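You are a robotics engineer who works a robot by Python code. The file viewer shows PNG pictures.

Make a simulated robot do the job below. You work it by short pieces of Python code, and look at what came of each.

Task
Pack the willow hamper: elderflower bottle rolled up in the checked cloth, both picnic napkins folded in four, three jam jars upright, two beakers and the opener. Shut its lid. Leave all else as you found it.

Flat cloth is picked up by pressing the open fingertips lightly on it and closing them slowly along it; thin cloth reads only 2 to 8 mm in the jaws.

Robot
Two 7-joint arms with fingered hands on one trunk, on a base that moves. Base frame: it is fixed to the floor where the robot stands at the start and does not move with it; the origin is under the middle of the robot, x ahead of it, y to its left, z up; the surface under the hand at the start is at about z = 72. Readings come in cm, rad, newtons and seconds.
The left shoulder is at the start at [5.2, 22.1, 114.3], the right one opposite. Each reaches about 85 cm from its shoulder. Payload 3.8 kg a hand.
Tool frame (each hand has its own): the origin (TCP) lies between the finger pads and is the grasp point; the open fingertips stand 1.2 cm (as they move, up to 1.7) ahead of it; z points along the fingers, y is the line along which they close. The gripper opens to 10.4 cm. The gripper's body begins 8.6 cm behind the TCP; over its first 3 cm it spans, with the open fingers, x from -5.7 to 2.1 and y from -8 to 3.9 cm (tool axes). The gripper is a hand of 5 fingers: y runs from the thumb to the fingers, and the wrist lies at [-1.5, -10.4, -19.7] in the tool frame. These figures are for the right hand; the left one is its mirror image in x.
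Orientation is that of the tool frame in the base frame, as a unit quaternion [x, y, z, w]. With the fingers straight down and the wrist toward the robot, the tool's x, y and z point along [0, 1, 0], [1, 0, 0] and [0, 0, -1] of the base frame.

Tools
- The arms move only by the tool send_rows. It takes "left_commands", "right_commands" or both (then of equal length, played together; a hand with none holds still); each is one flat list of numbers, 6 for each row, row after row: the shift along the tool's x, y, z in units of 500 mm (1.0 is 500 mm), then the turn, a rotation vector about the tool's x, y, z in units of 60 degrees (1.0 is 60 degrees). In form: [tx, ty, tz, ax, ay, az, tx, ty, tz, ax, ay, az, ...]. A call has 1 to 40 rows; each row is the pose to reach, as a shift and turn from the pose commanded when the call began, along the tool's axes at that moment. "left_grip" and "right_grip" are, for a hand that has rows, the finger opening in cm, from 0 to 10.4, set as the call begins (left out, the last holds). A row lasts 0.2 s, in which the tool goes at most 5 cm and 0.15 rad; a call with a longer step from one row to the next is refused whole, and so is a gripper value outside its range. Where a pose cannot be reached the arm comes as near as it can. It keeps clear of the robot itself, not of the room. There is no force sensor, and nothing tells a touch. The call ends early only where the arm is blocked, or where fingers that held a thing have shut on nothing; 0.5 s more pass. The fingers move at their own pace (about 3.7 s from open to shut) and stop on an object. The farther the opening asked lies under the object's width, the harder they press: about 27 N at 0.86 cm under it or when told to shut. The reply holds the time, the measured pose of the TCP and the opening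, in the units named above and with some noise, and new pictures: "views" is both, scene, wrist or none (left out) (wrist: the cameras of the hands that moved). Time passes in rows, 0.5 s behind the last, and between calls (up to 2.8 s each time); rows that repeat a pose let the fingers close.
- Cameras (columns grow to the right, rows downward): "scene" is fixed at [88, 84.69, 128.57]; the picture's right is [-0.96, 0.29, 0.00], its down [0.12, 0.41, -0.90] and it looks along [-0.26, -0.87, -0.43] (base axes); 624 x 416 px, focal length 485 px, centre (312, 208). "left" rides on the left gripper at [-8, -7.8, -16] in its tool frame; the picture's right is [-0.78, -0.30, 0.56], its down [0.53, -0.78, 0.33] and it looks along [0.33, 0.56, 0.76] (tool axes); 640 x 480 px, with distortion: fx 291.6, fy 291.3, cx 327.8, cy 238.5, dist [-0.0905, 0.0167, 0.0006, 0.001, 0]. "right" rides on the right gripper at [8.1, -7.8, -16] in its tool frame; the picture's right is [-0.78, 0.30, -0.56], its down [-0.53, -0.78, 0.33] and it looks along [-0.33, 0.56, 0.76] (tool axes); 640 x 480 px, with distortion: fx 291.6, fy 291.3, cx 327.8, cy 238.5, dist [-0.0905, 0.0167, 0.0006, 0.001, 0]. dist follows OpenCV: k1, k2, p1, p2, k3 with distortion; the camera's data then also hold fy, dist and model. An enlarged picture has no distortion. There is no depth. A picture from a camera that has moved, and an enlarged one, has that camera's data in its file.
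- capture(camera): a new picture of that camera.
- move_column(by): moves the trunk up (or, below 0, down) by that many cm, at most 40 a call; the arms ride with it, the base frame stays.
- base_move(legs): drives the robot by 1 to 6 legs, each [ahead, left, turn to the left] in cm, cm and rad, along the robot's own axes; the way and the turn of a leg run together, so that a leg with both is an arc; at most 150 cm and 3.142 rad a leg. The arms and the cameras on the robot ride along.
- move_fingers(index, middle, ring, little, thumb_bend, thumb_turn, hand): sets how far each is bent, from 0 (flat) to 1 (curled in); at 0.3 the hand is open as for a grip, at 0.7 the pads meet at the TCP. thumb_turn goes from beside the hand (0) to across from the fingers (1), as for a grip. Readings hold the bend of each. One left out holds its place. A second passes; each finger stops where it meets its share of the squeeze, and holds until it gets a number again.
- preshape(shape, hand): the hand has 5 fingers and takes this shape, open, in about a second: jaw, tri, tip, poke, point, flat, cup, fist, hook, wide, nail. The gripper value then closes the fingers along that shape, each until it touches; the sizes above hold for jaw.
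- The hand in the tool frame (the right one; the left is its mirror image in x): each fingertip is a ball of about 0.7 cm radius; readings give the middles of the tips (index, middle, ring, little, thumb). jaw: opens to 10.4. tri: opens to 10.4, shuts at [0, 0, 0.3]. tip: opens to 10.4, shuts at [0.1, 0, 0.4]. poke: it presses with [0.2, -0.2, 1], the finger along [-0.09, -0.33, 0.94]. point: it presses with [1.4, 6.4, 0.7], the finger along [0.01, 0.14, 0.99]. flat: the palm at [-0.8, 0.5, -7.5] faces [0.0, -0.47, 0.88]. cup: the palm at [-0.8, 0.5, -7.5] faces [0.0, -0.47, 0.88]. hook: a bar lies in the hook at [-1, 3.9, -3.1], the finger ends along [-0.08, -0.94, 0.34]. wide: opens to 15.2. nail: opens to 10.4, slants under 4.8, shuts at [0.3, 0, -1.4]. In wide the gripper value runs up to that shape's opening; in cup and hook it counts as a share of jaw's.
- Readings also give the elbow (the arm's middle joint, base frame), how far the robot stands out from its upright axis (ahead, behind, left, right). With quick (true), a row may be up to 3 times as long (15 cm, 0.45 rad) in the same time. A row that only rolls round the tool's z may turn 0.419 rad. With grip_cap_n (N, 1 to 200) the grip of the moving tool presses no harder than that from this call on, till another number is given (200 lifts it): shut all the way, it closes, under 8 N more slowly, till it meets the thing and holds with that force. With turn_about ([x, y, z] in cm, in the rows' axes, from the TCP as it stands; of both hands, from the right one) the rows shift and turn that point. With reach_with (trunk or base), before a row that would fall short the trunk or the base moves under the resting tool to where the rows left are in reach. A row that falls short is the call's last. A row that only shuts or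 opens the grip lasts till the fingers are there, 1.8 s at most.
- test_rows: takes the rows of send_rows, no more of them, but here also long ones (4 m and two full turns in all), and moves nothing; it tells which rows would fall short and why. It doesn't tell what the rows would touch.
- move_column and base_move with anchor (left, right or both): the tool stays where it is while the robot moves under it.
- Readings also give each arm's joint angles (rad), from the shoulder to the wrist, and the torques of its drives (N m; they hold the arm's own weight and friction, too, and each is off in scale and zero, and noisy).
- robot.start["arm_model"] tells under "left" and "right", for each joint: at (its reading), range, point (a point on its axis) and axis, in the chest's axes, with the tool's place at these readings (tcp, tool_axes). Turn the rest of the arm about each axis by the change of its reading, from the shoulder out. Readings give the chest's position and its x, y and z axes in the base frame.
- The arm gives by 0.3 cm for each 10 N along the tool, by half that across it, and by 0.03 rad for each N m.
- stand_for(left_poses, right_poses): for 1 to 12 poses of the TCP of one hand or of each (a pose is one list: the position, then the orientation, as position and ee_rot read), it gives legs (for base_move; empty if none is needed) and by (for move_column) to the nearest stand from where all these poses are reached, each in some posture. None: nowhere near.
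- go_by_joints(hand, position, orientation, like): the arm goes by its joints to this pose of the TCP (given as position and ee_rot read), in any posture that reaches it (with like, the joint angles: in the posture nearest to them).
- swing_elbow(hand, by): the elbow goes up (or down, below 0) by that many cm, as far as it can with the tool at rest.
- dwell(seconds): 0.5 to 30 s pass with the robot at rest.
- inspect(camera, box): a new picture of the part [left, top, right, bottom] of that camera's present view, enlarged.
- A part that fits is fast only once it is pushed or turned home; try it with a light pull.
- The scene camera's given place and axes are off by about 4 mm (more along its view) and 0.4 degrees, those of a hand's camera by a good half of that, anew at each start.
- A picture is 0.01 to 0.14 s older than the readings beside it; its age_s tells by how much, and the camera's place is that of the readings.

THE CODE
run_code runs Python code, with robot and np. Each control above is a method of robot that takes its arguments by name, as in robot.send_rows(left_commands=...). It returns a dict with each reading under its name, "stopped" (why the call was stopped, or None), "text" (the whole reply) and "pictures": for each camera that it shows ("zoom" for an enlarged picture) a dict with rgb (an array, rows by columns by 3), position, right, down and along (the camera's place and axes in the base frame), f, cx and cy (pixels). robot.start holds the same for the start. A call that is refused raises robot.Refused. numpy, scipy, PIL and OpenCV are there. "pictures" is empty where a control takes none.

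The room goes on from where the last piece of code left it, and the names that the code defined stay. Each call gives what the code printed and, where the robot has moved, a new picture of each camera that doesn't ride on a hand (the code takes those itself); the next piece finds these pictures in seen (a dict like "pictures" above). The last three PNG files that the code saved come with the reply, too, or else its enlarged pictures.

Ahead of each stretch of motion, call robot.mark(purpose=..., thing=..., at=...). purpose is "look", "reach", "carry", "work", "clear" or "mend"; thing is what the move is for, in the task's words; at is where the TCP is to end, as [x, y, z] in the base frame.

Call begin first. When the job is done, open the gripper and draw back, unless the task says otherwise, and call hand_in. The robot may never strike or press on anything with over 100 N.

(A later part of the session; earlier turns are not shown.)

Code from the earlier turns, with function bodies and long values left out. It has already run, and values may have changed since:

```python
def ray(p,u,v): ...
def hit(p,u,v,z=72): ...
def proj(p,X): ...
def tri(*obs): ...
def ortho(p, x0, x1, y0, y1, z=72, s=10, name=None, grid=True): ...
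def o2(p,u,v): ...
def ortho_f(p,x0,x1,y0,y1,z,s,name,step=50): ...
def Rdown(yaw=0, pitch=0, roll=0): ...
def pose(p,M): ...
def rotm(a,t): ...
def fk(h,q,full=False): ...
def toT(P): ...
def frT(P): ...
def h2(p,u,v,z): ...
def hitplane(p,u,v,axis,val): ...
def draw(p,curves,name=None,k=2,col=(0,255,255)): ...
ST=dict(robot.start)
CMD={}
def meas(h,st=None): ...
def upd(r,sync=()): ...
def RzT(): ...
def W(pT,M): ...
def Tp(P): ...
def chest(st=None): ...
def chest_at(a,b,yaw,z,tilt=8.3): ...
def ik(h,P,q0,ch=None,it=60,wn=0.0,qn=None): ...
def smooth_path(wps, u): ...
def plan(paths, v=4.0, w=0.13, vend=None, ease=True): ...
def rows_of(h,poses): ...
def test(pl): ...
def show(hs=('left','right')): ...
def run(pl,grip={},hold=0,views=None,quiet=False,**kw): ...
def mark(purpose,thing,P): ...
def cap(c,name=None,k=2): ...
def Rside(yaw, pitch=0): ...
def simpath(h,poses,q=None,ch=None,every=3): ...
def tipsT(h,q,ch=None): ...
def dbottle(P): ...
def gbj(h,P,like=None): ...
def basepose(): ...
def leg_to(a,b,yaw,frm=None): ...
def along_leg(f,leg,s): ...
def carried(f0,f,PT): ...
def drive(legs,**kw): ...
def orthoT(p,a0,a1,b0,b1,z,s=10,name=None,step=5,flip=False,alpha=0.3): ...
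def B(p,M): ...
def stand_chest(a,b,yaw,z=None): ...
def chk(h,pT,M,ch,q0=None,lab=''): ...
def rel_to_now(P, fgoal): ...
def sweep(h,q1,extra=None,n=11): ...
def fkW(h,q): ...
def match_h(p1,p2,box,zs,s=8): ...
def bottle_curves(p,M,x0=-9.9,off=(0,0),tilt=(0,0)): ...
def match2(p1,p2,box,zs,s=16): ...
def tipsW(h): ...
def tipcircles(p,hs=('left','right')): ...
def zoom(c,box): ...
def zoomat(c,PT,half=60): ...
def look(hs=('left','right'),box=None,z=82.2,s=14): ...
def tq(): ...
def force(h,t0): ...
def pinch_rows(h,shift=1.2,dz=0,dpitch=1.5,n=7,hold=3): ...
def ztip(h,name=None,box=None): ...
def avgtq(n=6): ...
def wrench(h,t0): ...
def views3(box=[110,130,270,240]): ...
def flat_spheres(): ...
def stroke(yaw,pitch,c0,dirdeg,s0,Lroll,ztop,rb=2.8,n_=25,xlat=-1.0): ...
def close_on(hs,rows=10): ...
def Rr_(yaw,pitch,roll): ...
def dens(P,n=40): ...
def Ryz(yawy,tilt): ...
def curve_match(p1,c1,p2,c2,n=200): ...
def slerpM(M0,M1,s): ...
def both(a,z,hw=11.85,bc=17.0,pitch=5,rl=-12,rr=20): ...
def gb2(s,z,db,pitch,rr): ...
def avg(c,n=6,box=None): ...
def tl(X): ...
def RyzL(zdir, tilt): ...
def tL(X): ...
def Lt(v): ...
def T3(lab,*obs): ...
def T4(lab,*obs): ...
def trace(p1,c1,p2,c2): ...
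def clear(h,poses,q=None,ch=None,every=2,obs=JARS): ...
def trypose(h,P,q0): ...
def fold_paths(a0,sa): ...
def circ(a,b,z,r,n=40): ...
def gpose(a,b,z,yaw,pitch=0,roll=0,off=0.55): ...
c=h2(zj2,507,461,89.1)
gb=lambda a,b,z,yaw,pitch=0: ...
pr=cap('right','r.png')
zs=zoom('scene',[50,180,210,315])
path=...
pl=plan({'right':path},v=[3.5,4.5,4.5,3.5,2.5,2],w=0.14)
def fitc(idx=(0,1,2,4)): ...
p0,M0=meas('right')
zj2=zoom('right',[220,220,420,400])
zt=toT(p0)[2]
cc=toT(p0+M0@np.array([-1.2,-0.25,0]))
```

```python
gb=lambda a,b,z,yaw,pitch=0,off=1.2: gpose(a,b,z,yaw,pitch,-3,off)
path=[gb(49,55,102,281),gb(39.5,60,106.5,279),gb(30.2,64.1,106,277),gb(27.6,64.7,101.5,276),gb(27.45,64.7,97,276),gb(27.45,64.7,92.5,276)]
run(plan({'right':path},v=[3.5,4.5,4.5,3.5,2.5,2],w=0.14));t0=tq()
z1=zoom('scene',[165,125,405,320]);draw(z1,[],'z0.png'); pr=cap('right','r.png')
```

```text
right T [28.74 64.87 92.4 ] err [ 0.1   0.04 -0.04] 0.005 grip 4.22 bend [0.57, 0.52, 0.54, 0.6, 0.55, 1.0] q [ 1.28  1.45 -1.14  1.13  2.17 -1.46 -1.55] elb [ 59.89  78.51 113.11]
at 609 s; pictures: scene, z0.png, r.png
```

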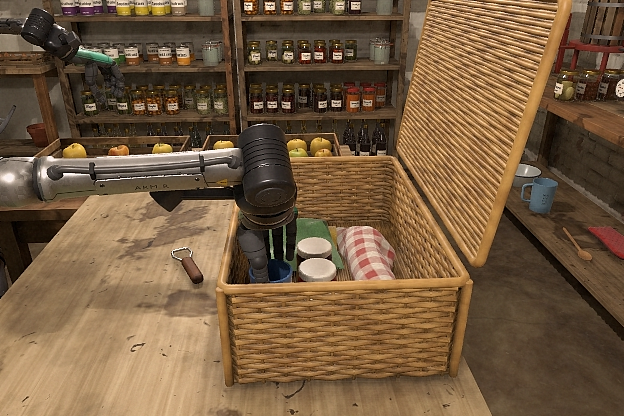

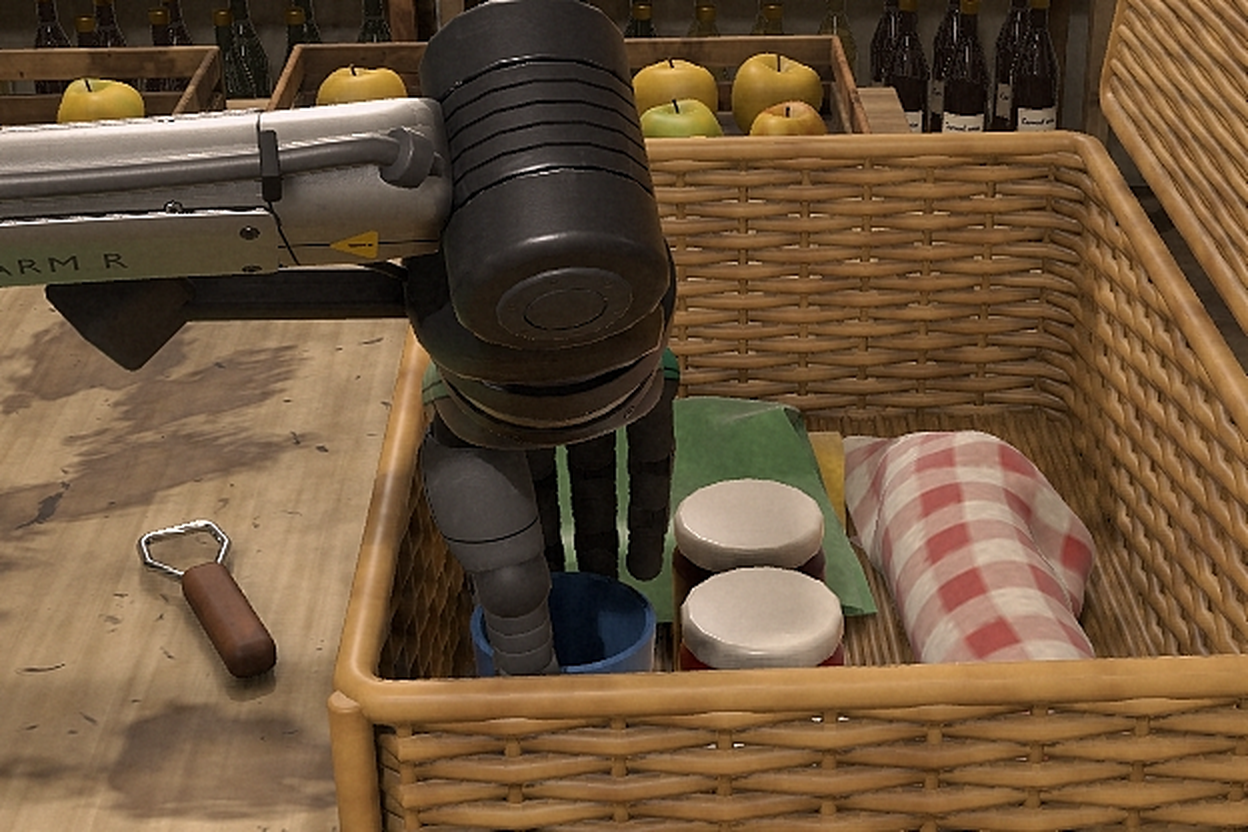

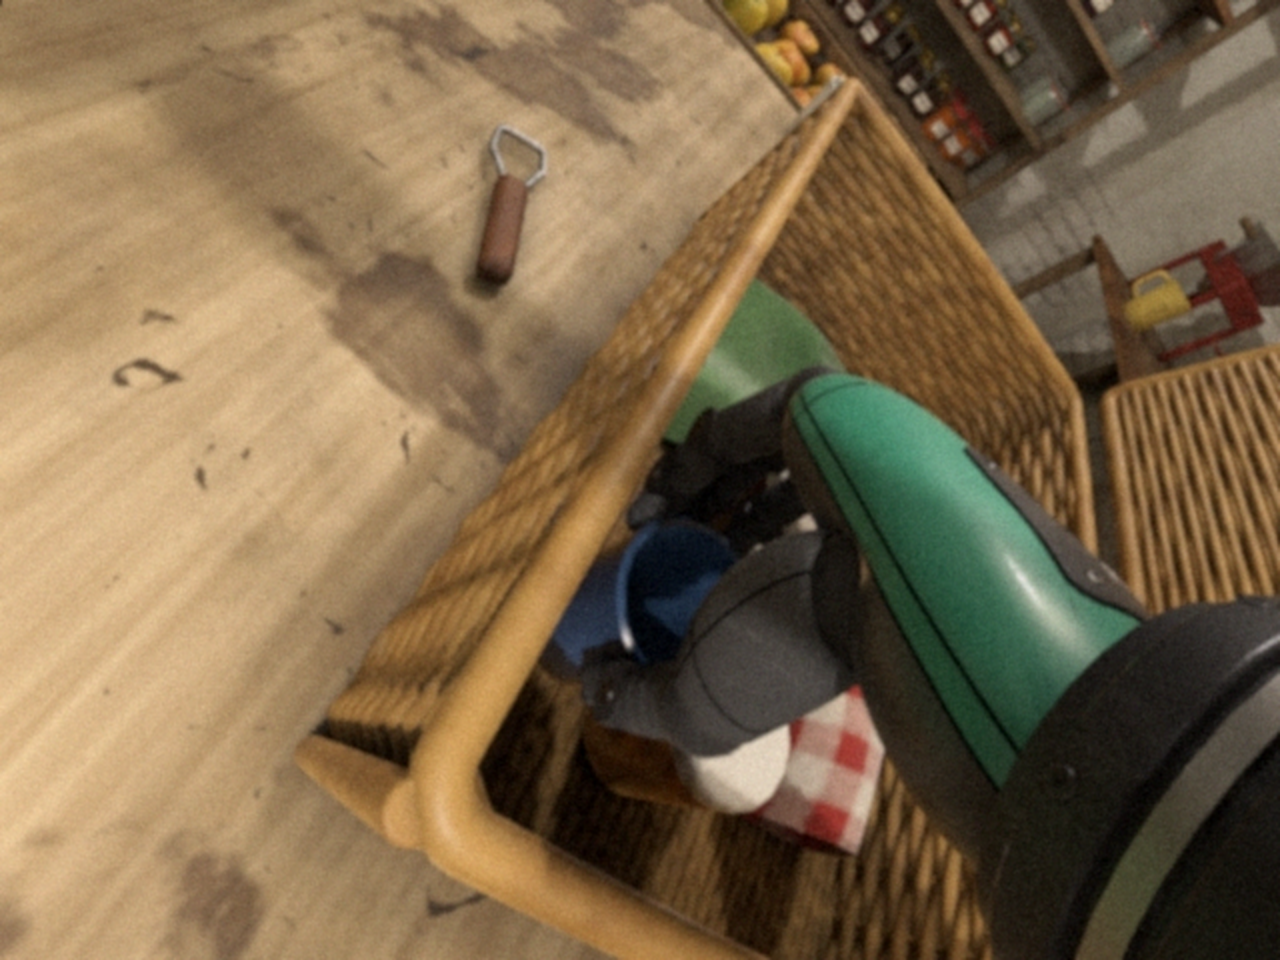

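```python
run(plan({'right':[gb(27.45,64.7,89.9,276),gb(27.45,64.7,88.7,276)]},v=[1.5,0.6]));f=force('right',t0);print(f.round(1))
ez=toT(meas('right')[0])[2]-toT(CMD['right'][0])[2];print(ez)
if 0.14<ez<0.6:
    mark('clear','beaker (blue)',frT([28.6,64,102]))
    run({'right':[gb(27.4,64.8,88.9,276)]*4+plan({'right':[gb(27.4,64.8,93,276),gb(27.3,62,101.5,272)]},v=[1.8,3.5])['right']},grip={'right':6.8})
    pr=cap('right','r.png');z1=zoom('scene',[215,165,415,320]);draw(z1,[],'z0.png')
```

```text
right T [28.79 64.79 88.83] err [ 0.15 -0.03  0.19] 0.005 grip 4.22 bend [0.57, 0.52, 0.54, 0.6, 0.55, 1.0] q [ 1.21  1.44 -1.16  1.11  2.21 -1.39 -1.61] elb [ 59.75  78.23 112.41]
[-0.7 -0.6  2.8]
0.1928031474915315
right T [ 28.63  62.05 101.44] err [0.13 0.01 0.  ] 0.004 grip 6.77 bend [0.44, 0.44, 0.44, 0.46, 0.44, 0.99] q [ 1.4   1.44 -0.99  1.21  2.05 -1.58 -1.28] elb [ 59.49  78.09 114.09]
at 613 s; pictures: scene, r.png, z0.png
```

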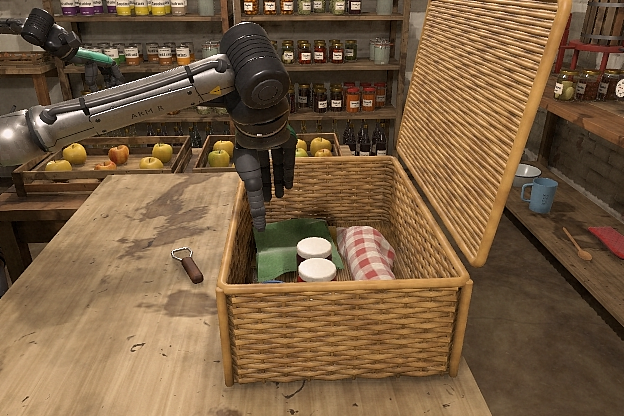

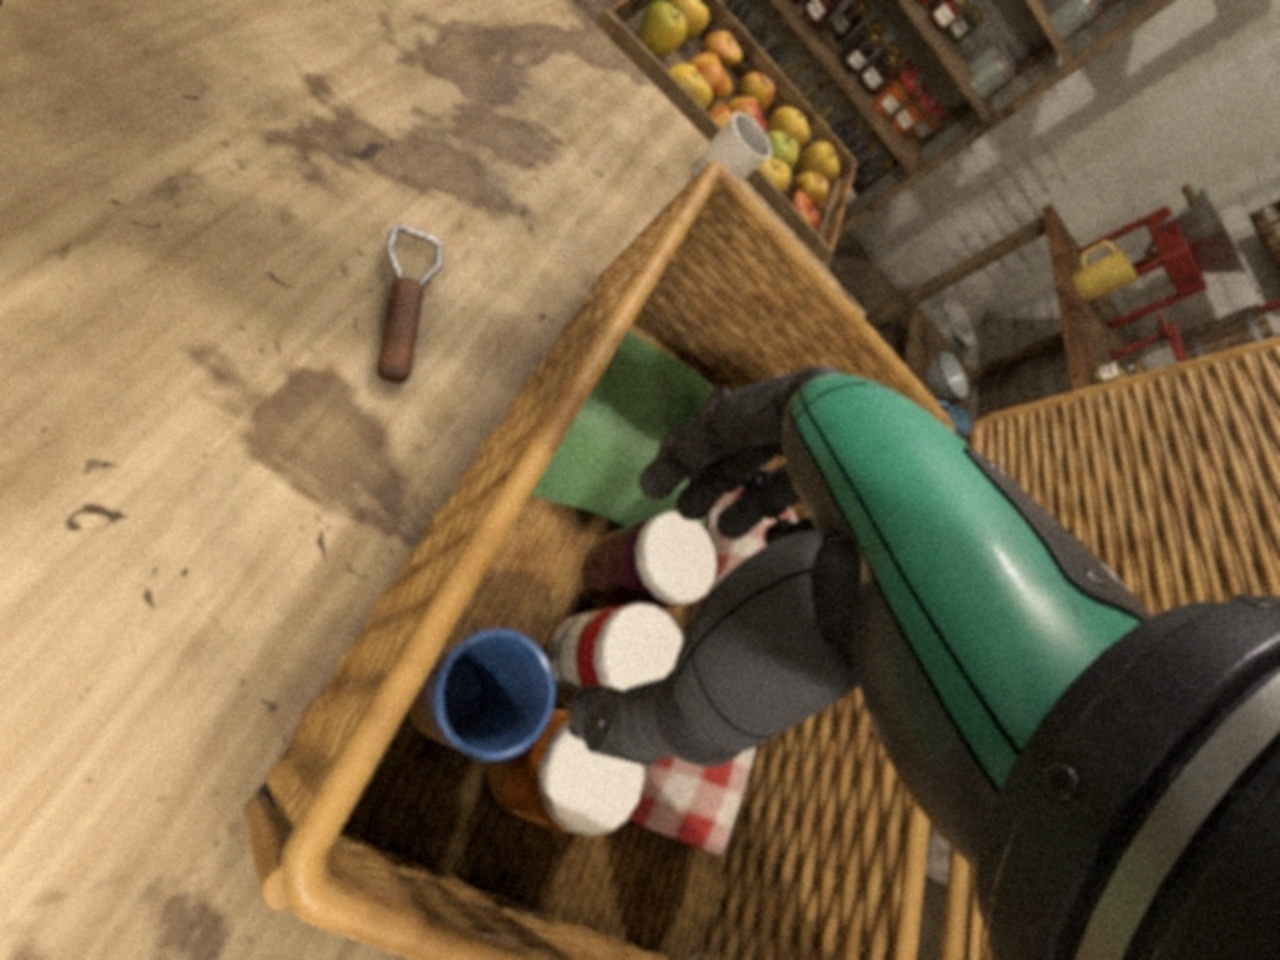

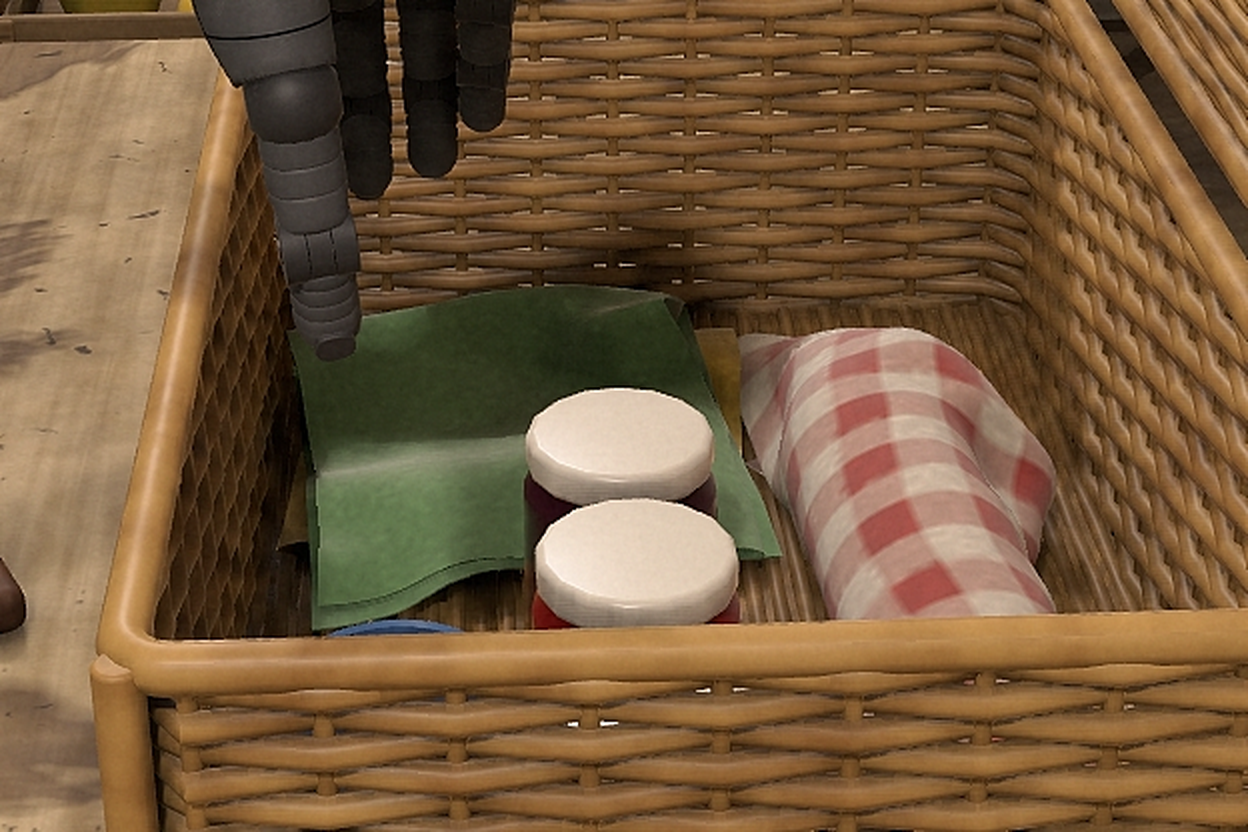

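```python
print(h2(pr,494,695,89.9).round(1))
for yaw,pit in [(235,0),(220,0),(235,5)]:
    pl=plan({'right':[gb(27.5,40,102.5,258,pit/2,0.9),gb(28.5,18,101,yaw+5,pit,0.9),gb(29.1,5.3,94,yaw,pit,0.9),gb(29.1,5.3,88.15,yaw,pit,0.9)]},v=[4.5,4.5,3,2],w=0.14);test(pl);q=clear('right',pl['right'],every=40)
```

```text
[27.7 65.2 89.9]
20 rows: every row is in reach
0 [ 1.4   1.42 -0.99  1.22  2.03 -1.56 -1.24] e0.0 elb [ 59.2  77.8 114. ] wr [ 27.8  71.1 121.3] cam [ 37.2  68.6 117.1] quince 43.9 red 39.4 blue 33.3
19 [ 1.55 -0.05 -1.3   0.39  1.21 -0.87 -0.01] e0.0 elb [ 56.8  38.5 110.5] wr [ 35.4  13.6 107.9] cam [ 41.6   6.1 103.7] quince 21.5 red 21.2 blue 24.0
20 rows: every row is in reach
0 [ 1.4   1.42 -0.99  1.22  2.03 -1.56 -1.24] e0.0 elb [ 59.1  77.7 114. ] wr [ 27.7  71.1 121.3] cam [ 37.2  68.7 117.1] quince 43.9 red 39.5 blue 33.2
19 [ 1.56 -0.09 -1.36  0.38  1.03 -0.91  0.38] e0.0 elb [ 57.7  37.5 110.7] wr [ 37.4  11.7 107.9] cam [ 41.4   2.8 103.7] quince 21.6 red 21.6 blue 24.7
20 rows: every row is in reach
0 [ 1.4   1.42 -0.99  1.22  2.04 -1.56 -1.24] e0.0 elb [ 59.2  77.8 114. ] wr [ 27.8  71.1 121.3] cam [ 37.2  68.7 117.1] quince 43.9 red 39.4 blue 33.3
19 [ 1.5   0.11 -1.34  0.68  1.11 -0.81  0.17] e0.0 elb [ 54.5  42.4 109. ] wr [ 36.4  15.  106.9] cam [ 42.4   7.1 102.9] quince 20.8 red 19.4 blue 20.9
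at 613 s; pictures: scene
```

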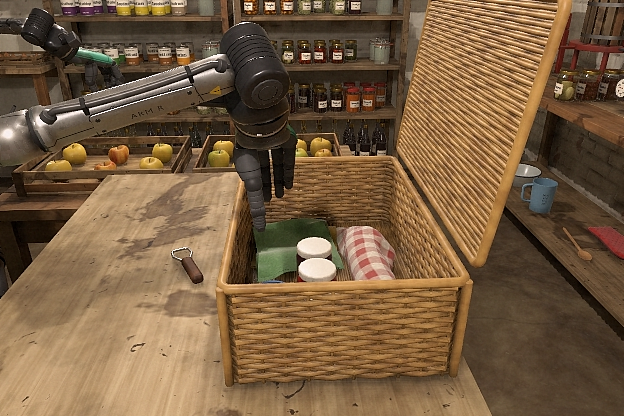

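```python
mark('reach','beaker (grey)',frT([29.8,4.8,88.15]))
run(plan({'right':[gb(27.5,40,102.5,258,2,0.9),gb(28.5,18,101,240,4,0.9),gb(29.1,5.3,94,235,4,0.9)]},v=[4.5,4.5,3],w=0.14),grip={'right':7.8})
pr=cap('right','r.png');zj2=zoom('right',[220,220,420,400])
draw(zj2,[circ(29.2,5.3,89.1,2.87),circ(29.2,5.3,82,2.3)],'z0.png')
```

```text
right T [29.95  4.76 93.97] err [ 0.11 -0.02  0.02] 0.002 grip 7.79 bend [0.4, 0.4, 0.4, 0.41, 0.4, 0.99] q [ 1.59  0.12 -1.31  0.71  1.14 -0.93  0.17] elb [ 53.98  42.51 111.78]
at 617 s; pictures: scene, r.png, z0.png
```

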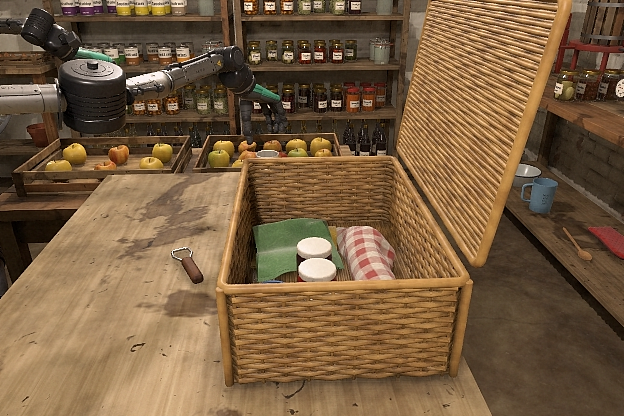

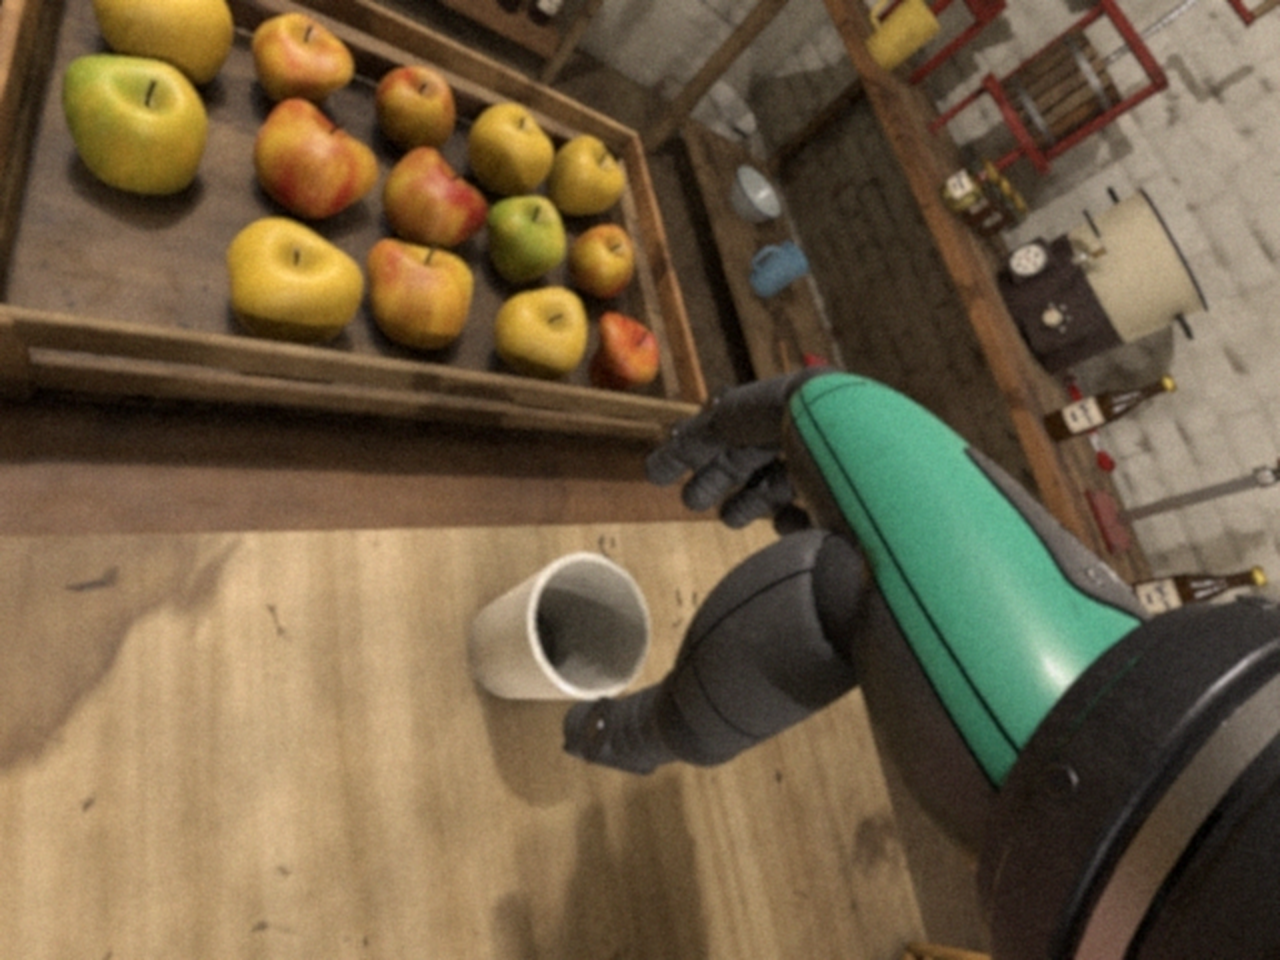

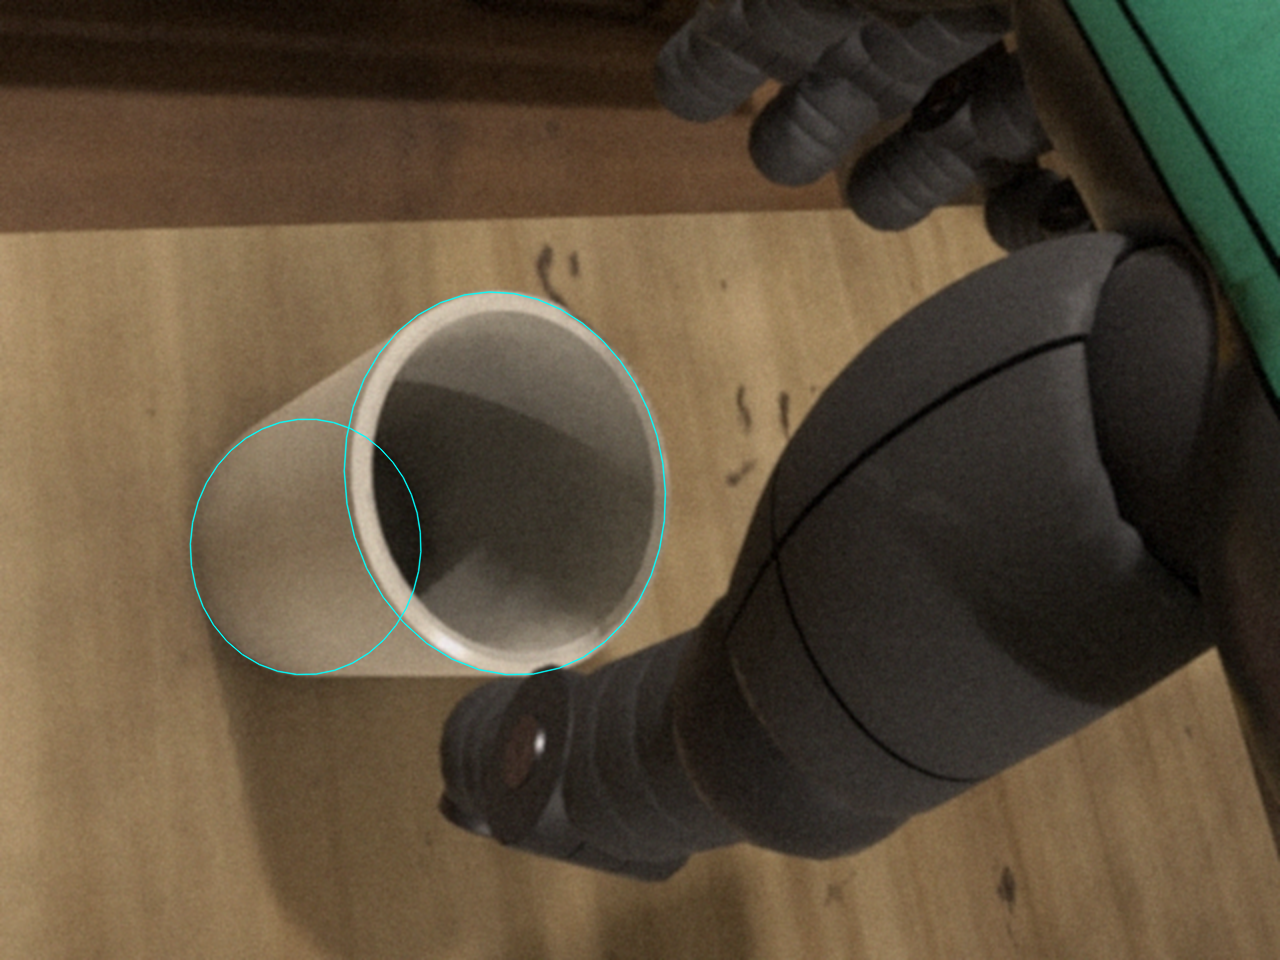

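```python
run(plan({'right':[gb(29.08,5.33,88.05,235,4,0.6)]},v=2.0))
mark('carry','beaker (grey)',frT([28.6,56.3,89]))
run({'right':[CMD['right']]*7+plan({'right':[gb(29.08,5.8,93,235,4,0.6)]},v=2.0)['right']},grip={'right':3.9})
print(ST['right_fingertips'],fitc());(cx,cy),_=fitc()
p0,M0=meas('right');zj2=zoom('right',[220,220,420,400]);zt=toT(p0)[2]
cc=toT(p0+M0@np.array([cx+0.2,cy,0]));print(cc)
draw(zj2,[circ(cc[0],cc[1],zt+1.05,2.87),circ(cc[0],cc[1],zt-6.05,2.3)],'z0.png')
```

```text
right T [29.65  4.95 88.05] err [ 0.08 -0.04  0.03] 0.003 grip 7.79 bend [0.4, 0.4, 0.4, 0.41, 0.4, 0.99] q [ 1.5   0.09 -1.31  0.64  1.11 -0.83  0.14] elb [ 54.82  41.99 109.1 ]
right T [29.64  5.44 92.97] err [ 0.07 -0.02  0.  ] 0.004 grip 4.36 bend [0.56, 0.52, 0.55, 0.59, 0.54, 1.0] q [ 1.58  0.15 -1.34  0.74  1.16 -0.91  0.18] elb [ 53.59  43.25 111.4 ]
[[0.61, 2.56, 0.34], [-1.09, 3.08, 0.33], [-2.86, 2.71, -0.03], [-4.16, 2.42, -1.18], [0.02, -3.26, 0.29]] (array([-1.25, -0.2 ]), np.float64(3.313457946947767))
[28.9   6.21 93.01]
at 622 s; pictures: scene, z0.png
```

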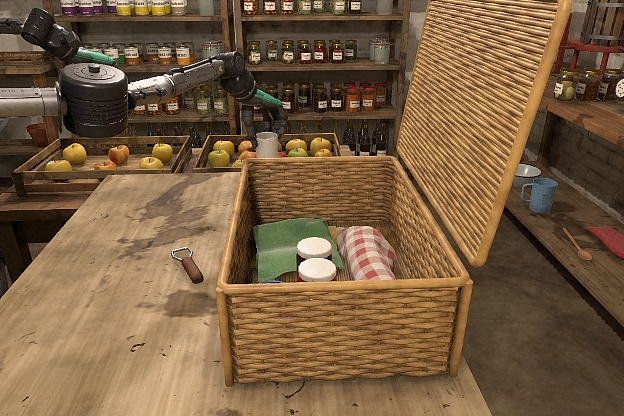

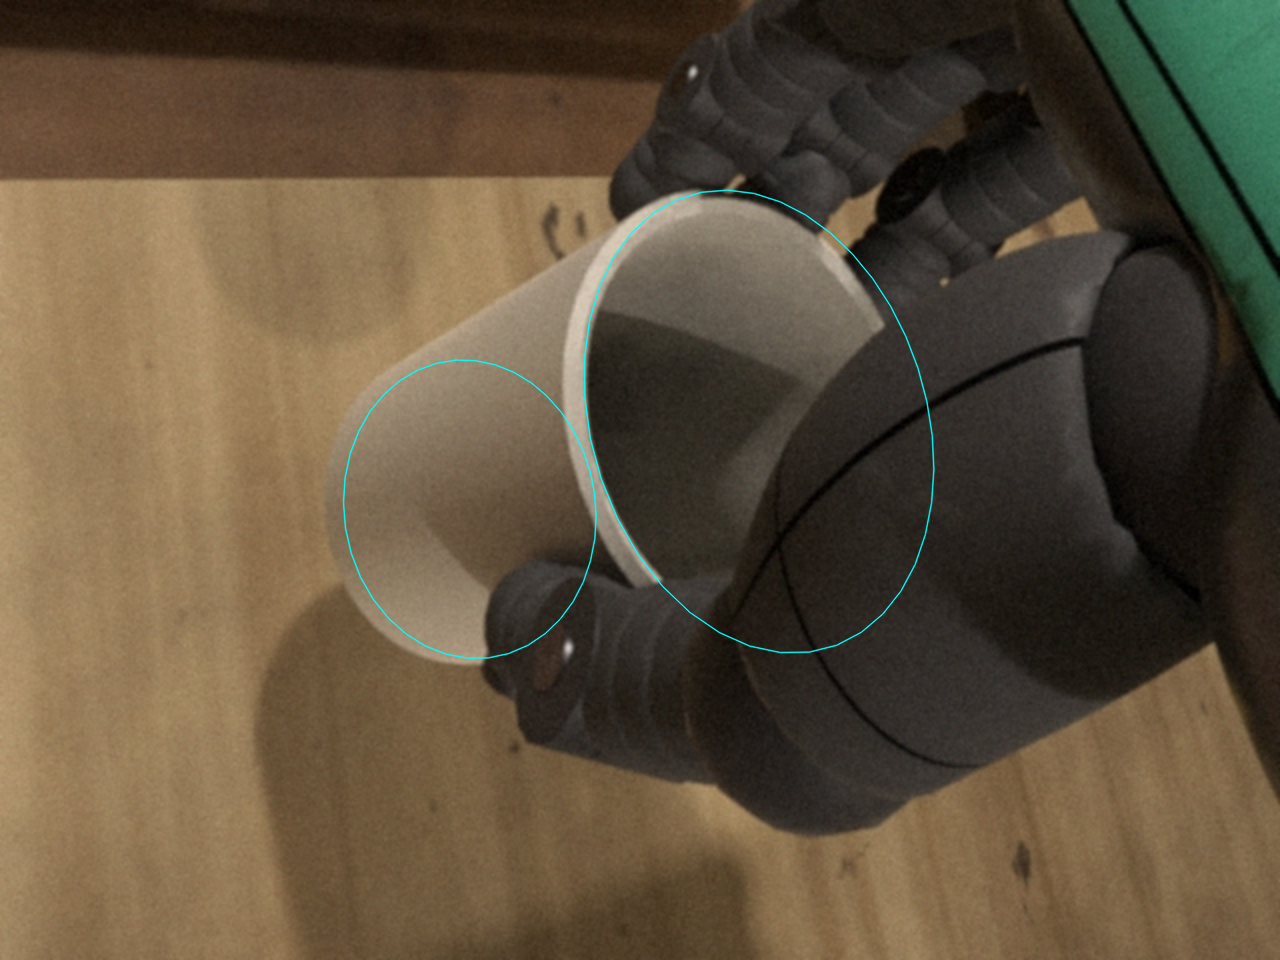

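```python
g2=lambda a,b,z,yaw: gb(a,b,z,yaw,4,0.87)
path=[g2(28.8,13,102,241),g2(28,28,106.5,255),g2(27.5,48,106,272),g2(27.65,55.7,101.5,277),g2(27.7,56,97,277),g2(27.7,56,92.3,277)]
run(plan({'right':path},v=[3.5,4.5,4.5,3.5,2.5,2],w=0.14));t0=tq()
z1=zoom('scene',[185,145,405,310]);draw(z1,[],'z0.png'); pr=cap('right','r.png')
```

```text
right T [28.69 56.11 92.27] err [0.12 0.01 0.02] 0.001 grip 4.36 bend [0.56, 0.52, 0.55, 0.59, 0.53, 1.0] q [ 1.16  1.36 -0.98  1.24  2.14 -1.37 -1.41] elb [ 58.46  76.84 111.5 ]
at 626 s; pictures: scene, z0.png, r.png
```

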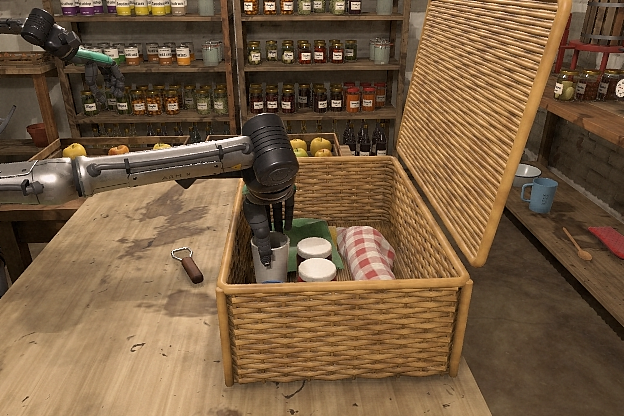

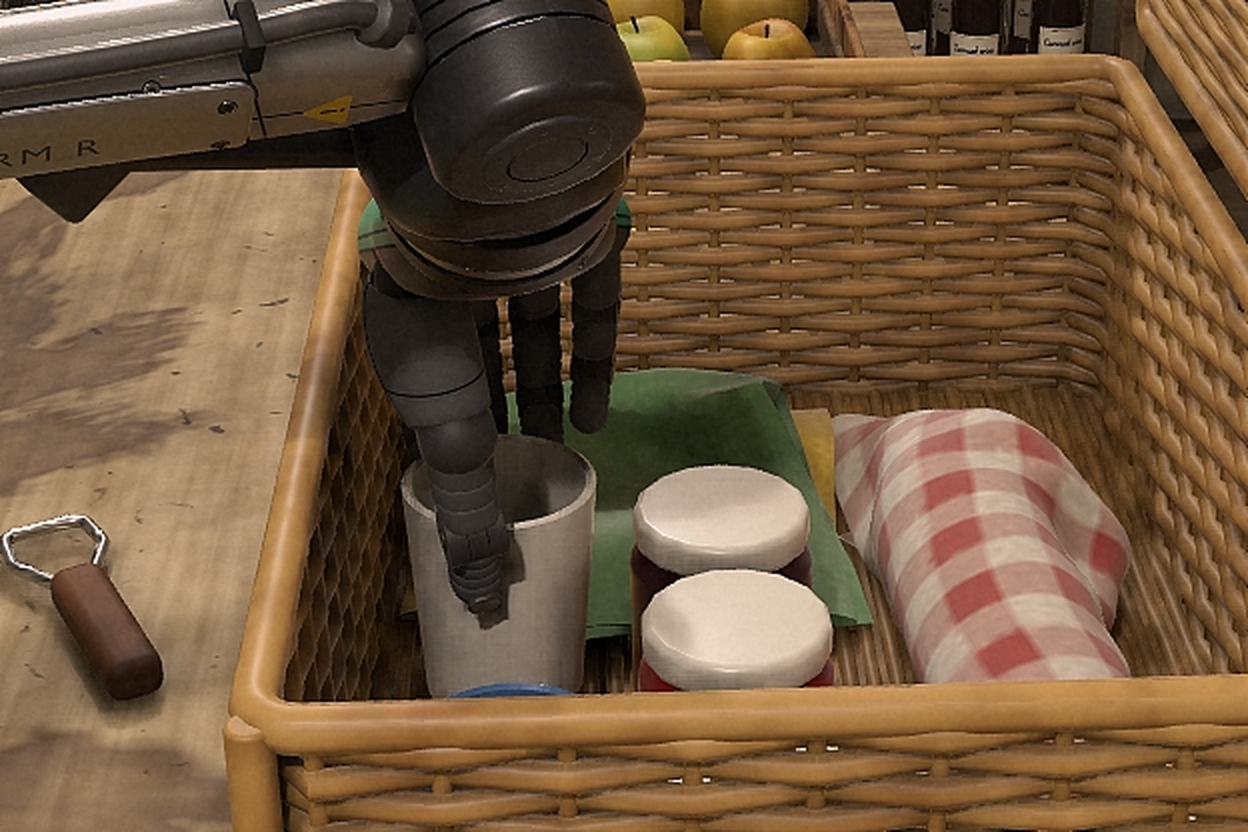

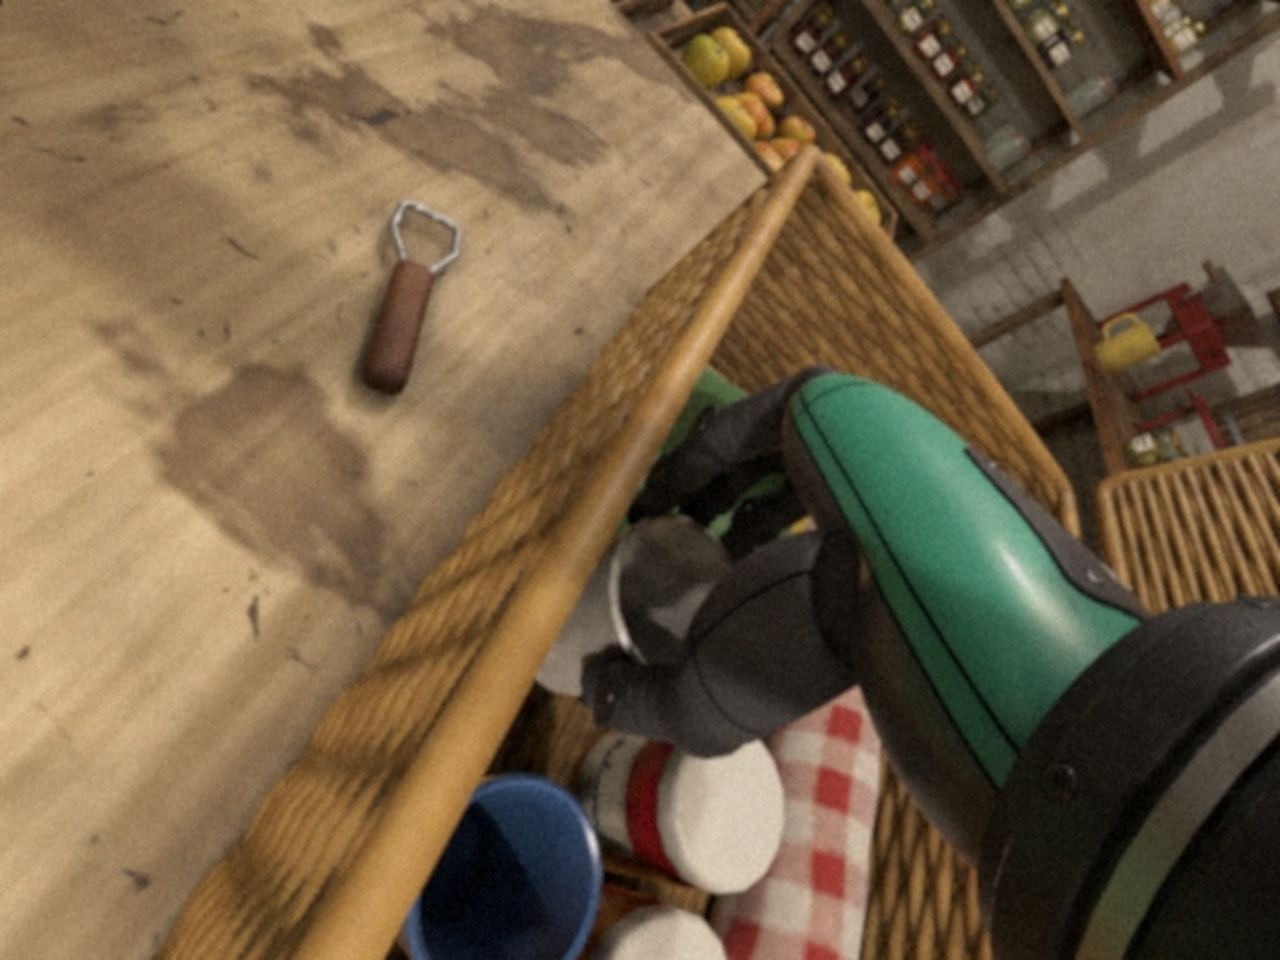

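```python
pr0=pr
run(plan({'right':[g2(27.7,56,89.8,277),g2(27.7,56,88.55,277)]},v=[1.5,0.6]));f=force('right',t0);print(f.round(1))
ez=toT(meas('right')[0])[2]-toT(CMD['right'][0])[2];print(ez)
if 0.14<ez<0.6:
    mark('clear','beaker (grey)',frT([29,55,102]))
    run({'right':[g2(27.65,56.1,88.8,277)]*4+plan({'right':[g2(27.65,56.1,93,277),g2(27.7,55,101.5,270)]},v=[1.8,3.5])['right']},grip={'right':6.8})
    pr=cap('right','r.png');z1=zoom('scene',[155,225,235,295]);draw(z1,[],'z0.png');z2=zoom('right',[100,120,260,280]);draw(z2,[],'z1.png')
```

```text
right T [28.65 56.07 88.97] err [ 0.09 -0.03  0.47] 0.005 grip 4.36 bend [0.56, 0.52, 0.55, 0.59, 0.54, 1.0] q [ 1.17  1.35 -1.09  1.22  2.19 -1.3  -1.48] elb [ 58.36  76.72 111.1 ]
[-0.9  0.4  6.8]
0.4654213675810297
right T [ 28.69  55.02 101.54] err [0.12 0.03 0.09] 0.007 grip 6.9 bend [0.44, 0.44, 0.44, 0.45, 0.44, 0.99] q [ 1.34  1.4  -0.95  1.33  2.07 -1.44 -1.13] elb [ 58.76  77.29 113.51]
at 630 s; pictures: scene, r.png, z0.png, z1.png
```

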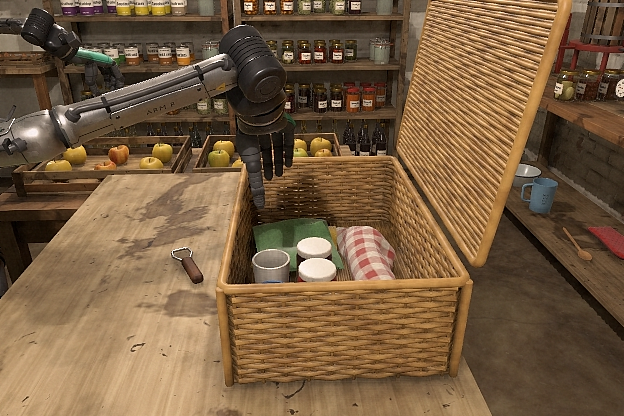

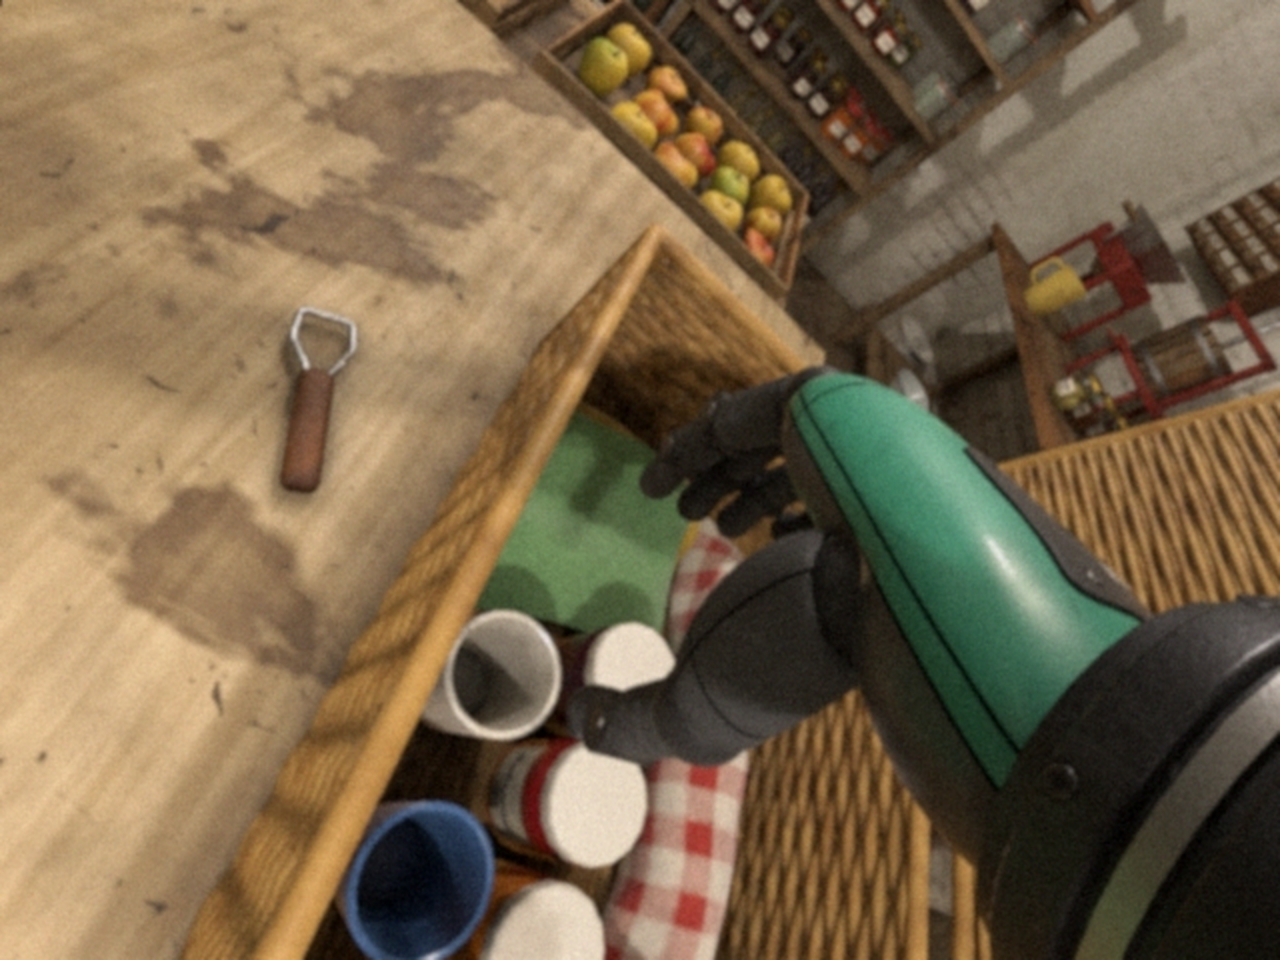

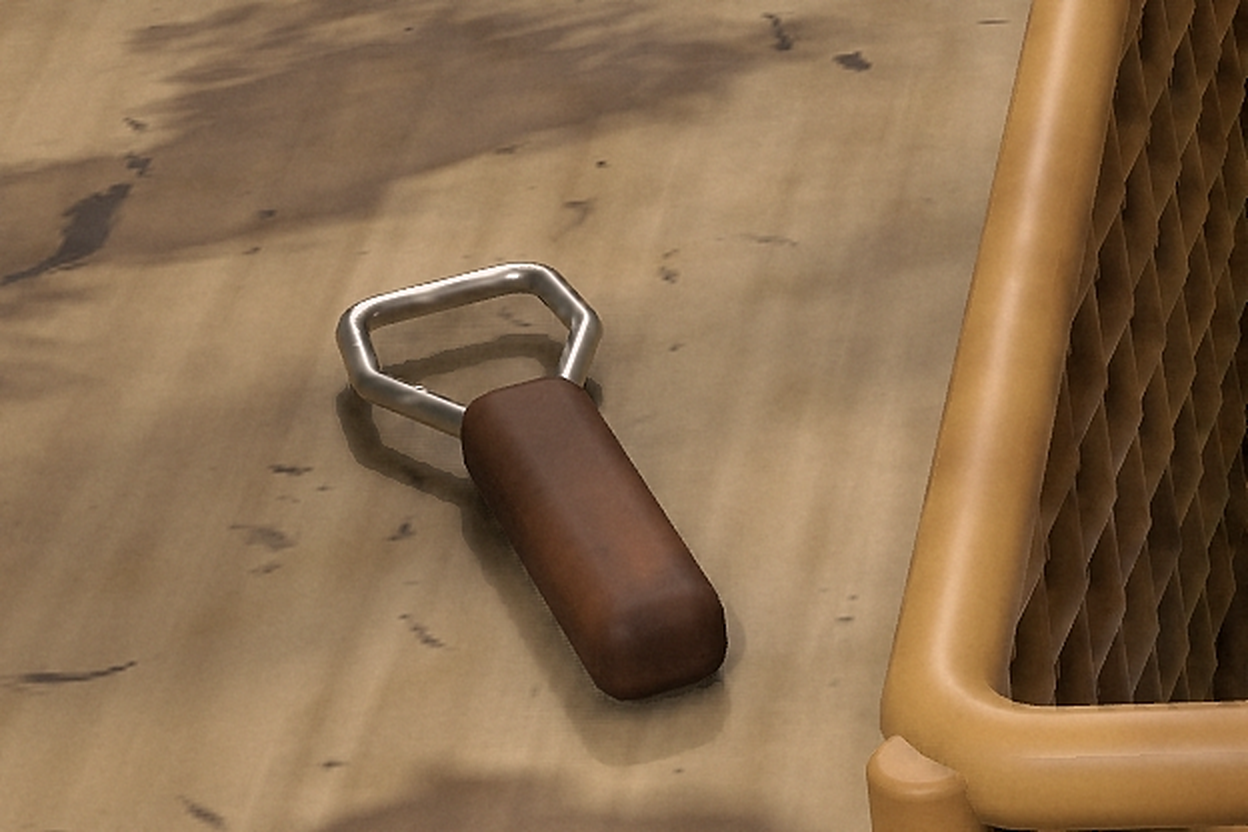

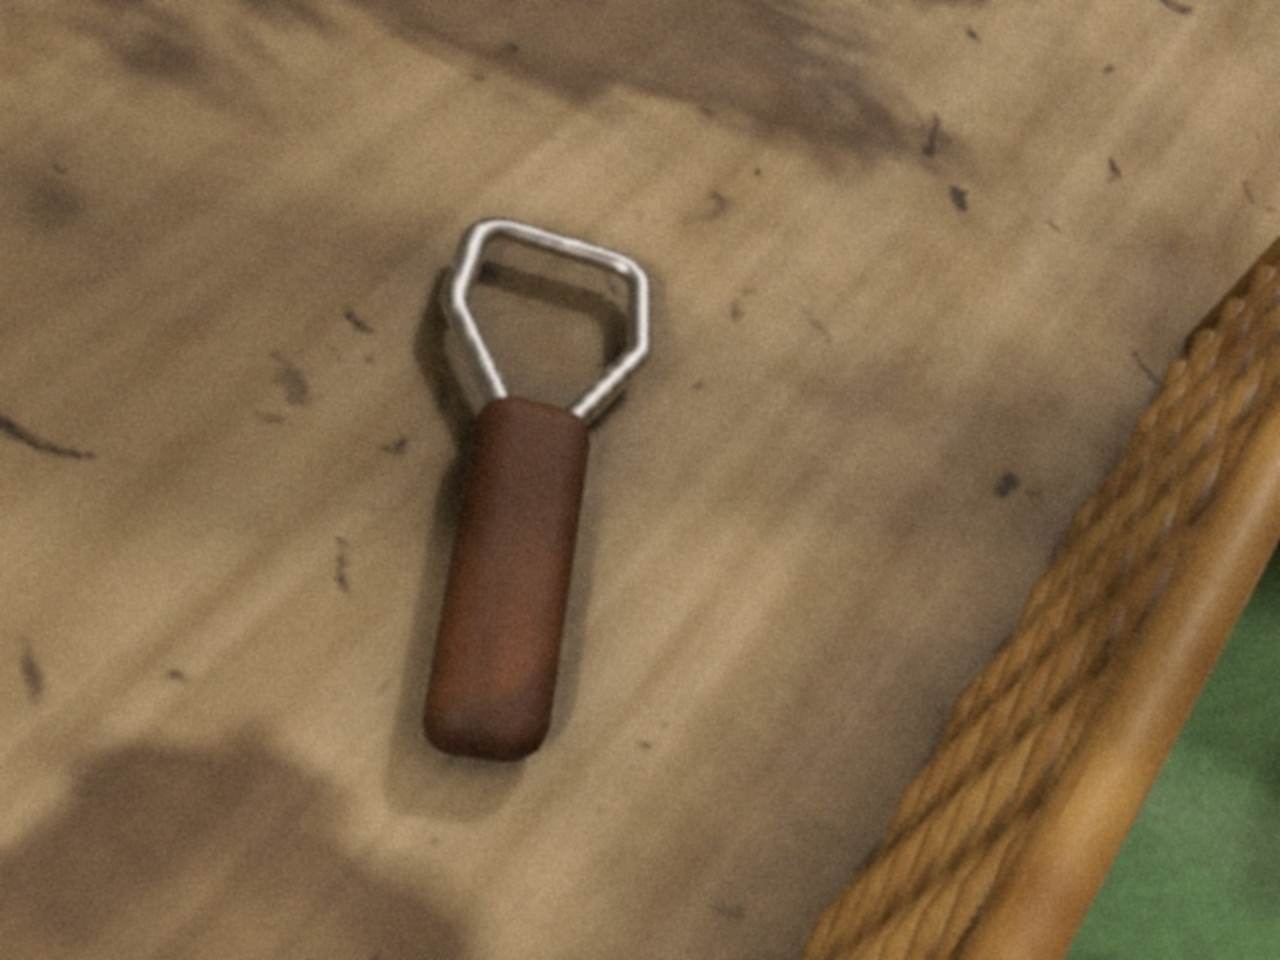

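```python
A_=h2(z2,537,412,83.2);B_=h2(z2,490,735,83.0);print(A_.round(1),B_.round(1),'ring',h2(z2,560,245,82.7).round(1),'w',np.linalg.norm(h2(z2,455,560,82.7)-h2(z2,574,575,82.7)).round(2))
T4('ring corner',o2(z1,527,275),o2(z2,630,265));T4('ring corner',o2(z1,358,317),o2(z2,485,228))
d=(B_-A_)[:2];L=np.linalg.norm(d);d/=L;yo=np.degrees(np.arctan2(d[1],d[0]))+90;G=A_[:2]+d*1.9;print(L,yo,G)
pl=plan({'right':[W([36,51,102],Rdown(238,3,0)),W([42.5,47,97],Rdown(yo+5,3,0)),W([G[0],G[1],88.5],Rdown(yo,3,0))]},v=[4,3.5,2.5],w=0.14);test(pl)
mark('reach','opener',frT([G[0],G[1],83.25]))
run(pl,grip={'right':3.8})
pr=cap('right','r.png');zj2=zoom('right',[220,220,420,400]);draw(zj2,[np.array([frT(A_),frT(B_)]),np.array([frT([G[0],G[1],83.3])])],'z0.png')
```

```text
[43.3 44.3 83.2] [40.3 50.5 83. ] ring [45.3 40.2 82.7] w 2.02
ring corner [44.  39.4 82.5] [0.18, 0.18]
ring corner [46.3 40.9 82.7] [0.17, 0.17]
6.974672414755449 206.22622810815693 [42.5  45.98]
13 rows: every row is in reach
right T [42.68 46.01 88.49] err [ 0.18  0.03 -0.01] 0.002 grip 3.86 bend [0.56, 0.55, 0.55, 0.56, 0.54, 1.0] q [ 1.06  1.68 -1.19  2.39  0.78 -0.92  1.1 ] elb [ 64.57  81.9  115.7 ]
at 633 s; pictures: scene, r.png, z0.png
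```

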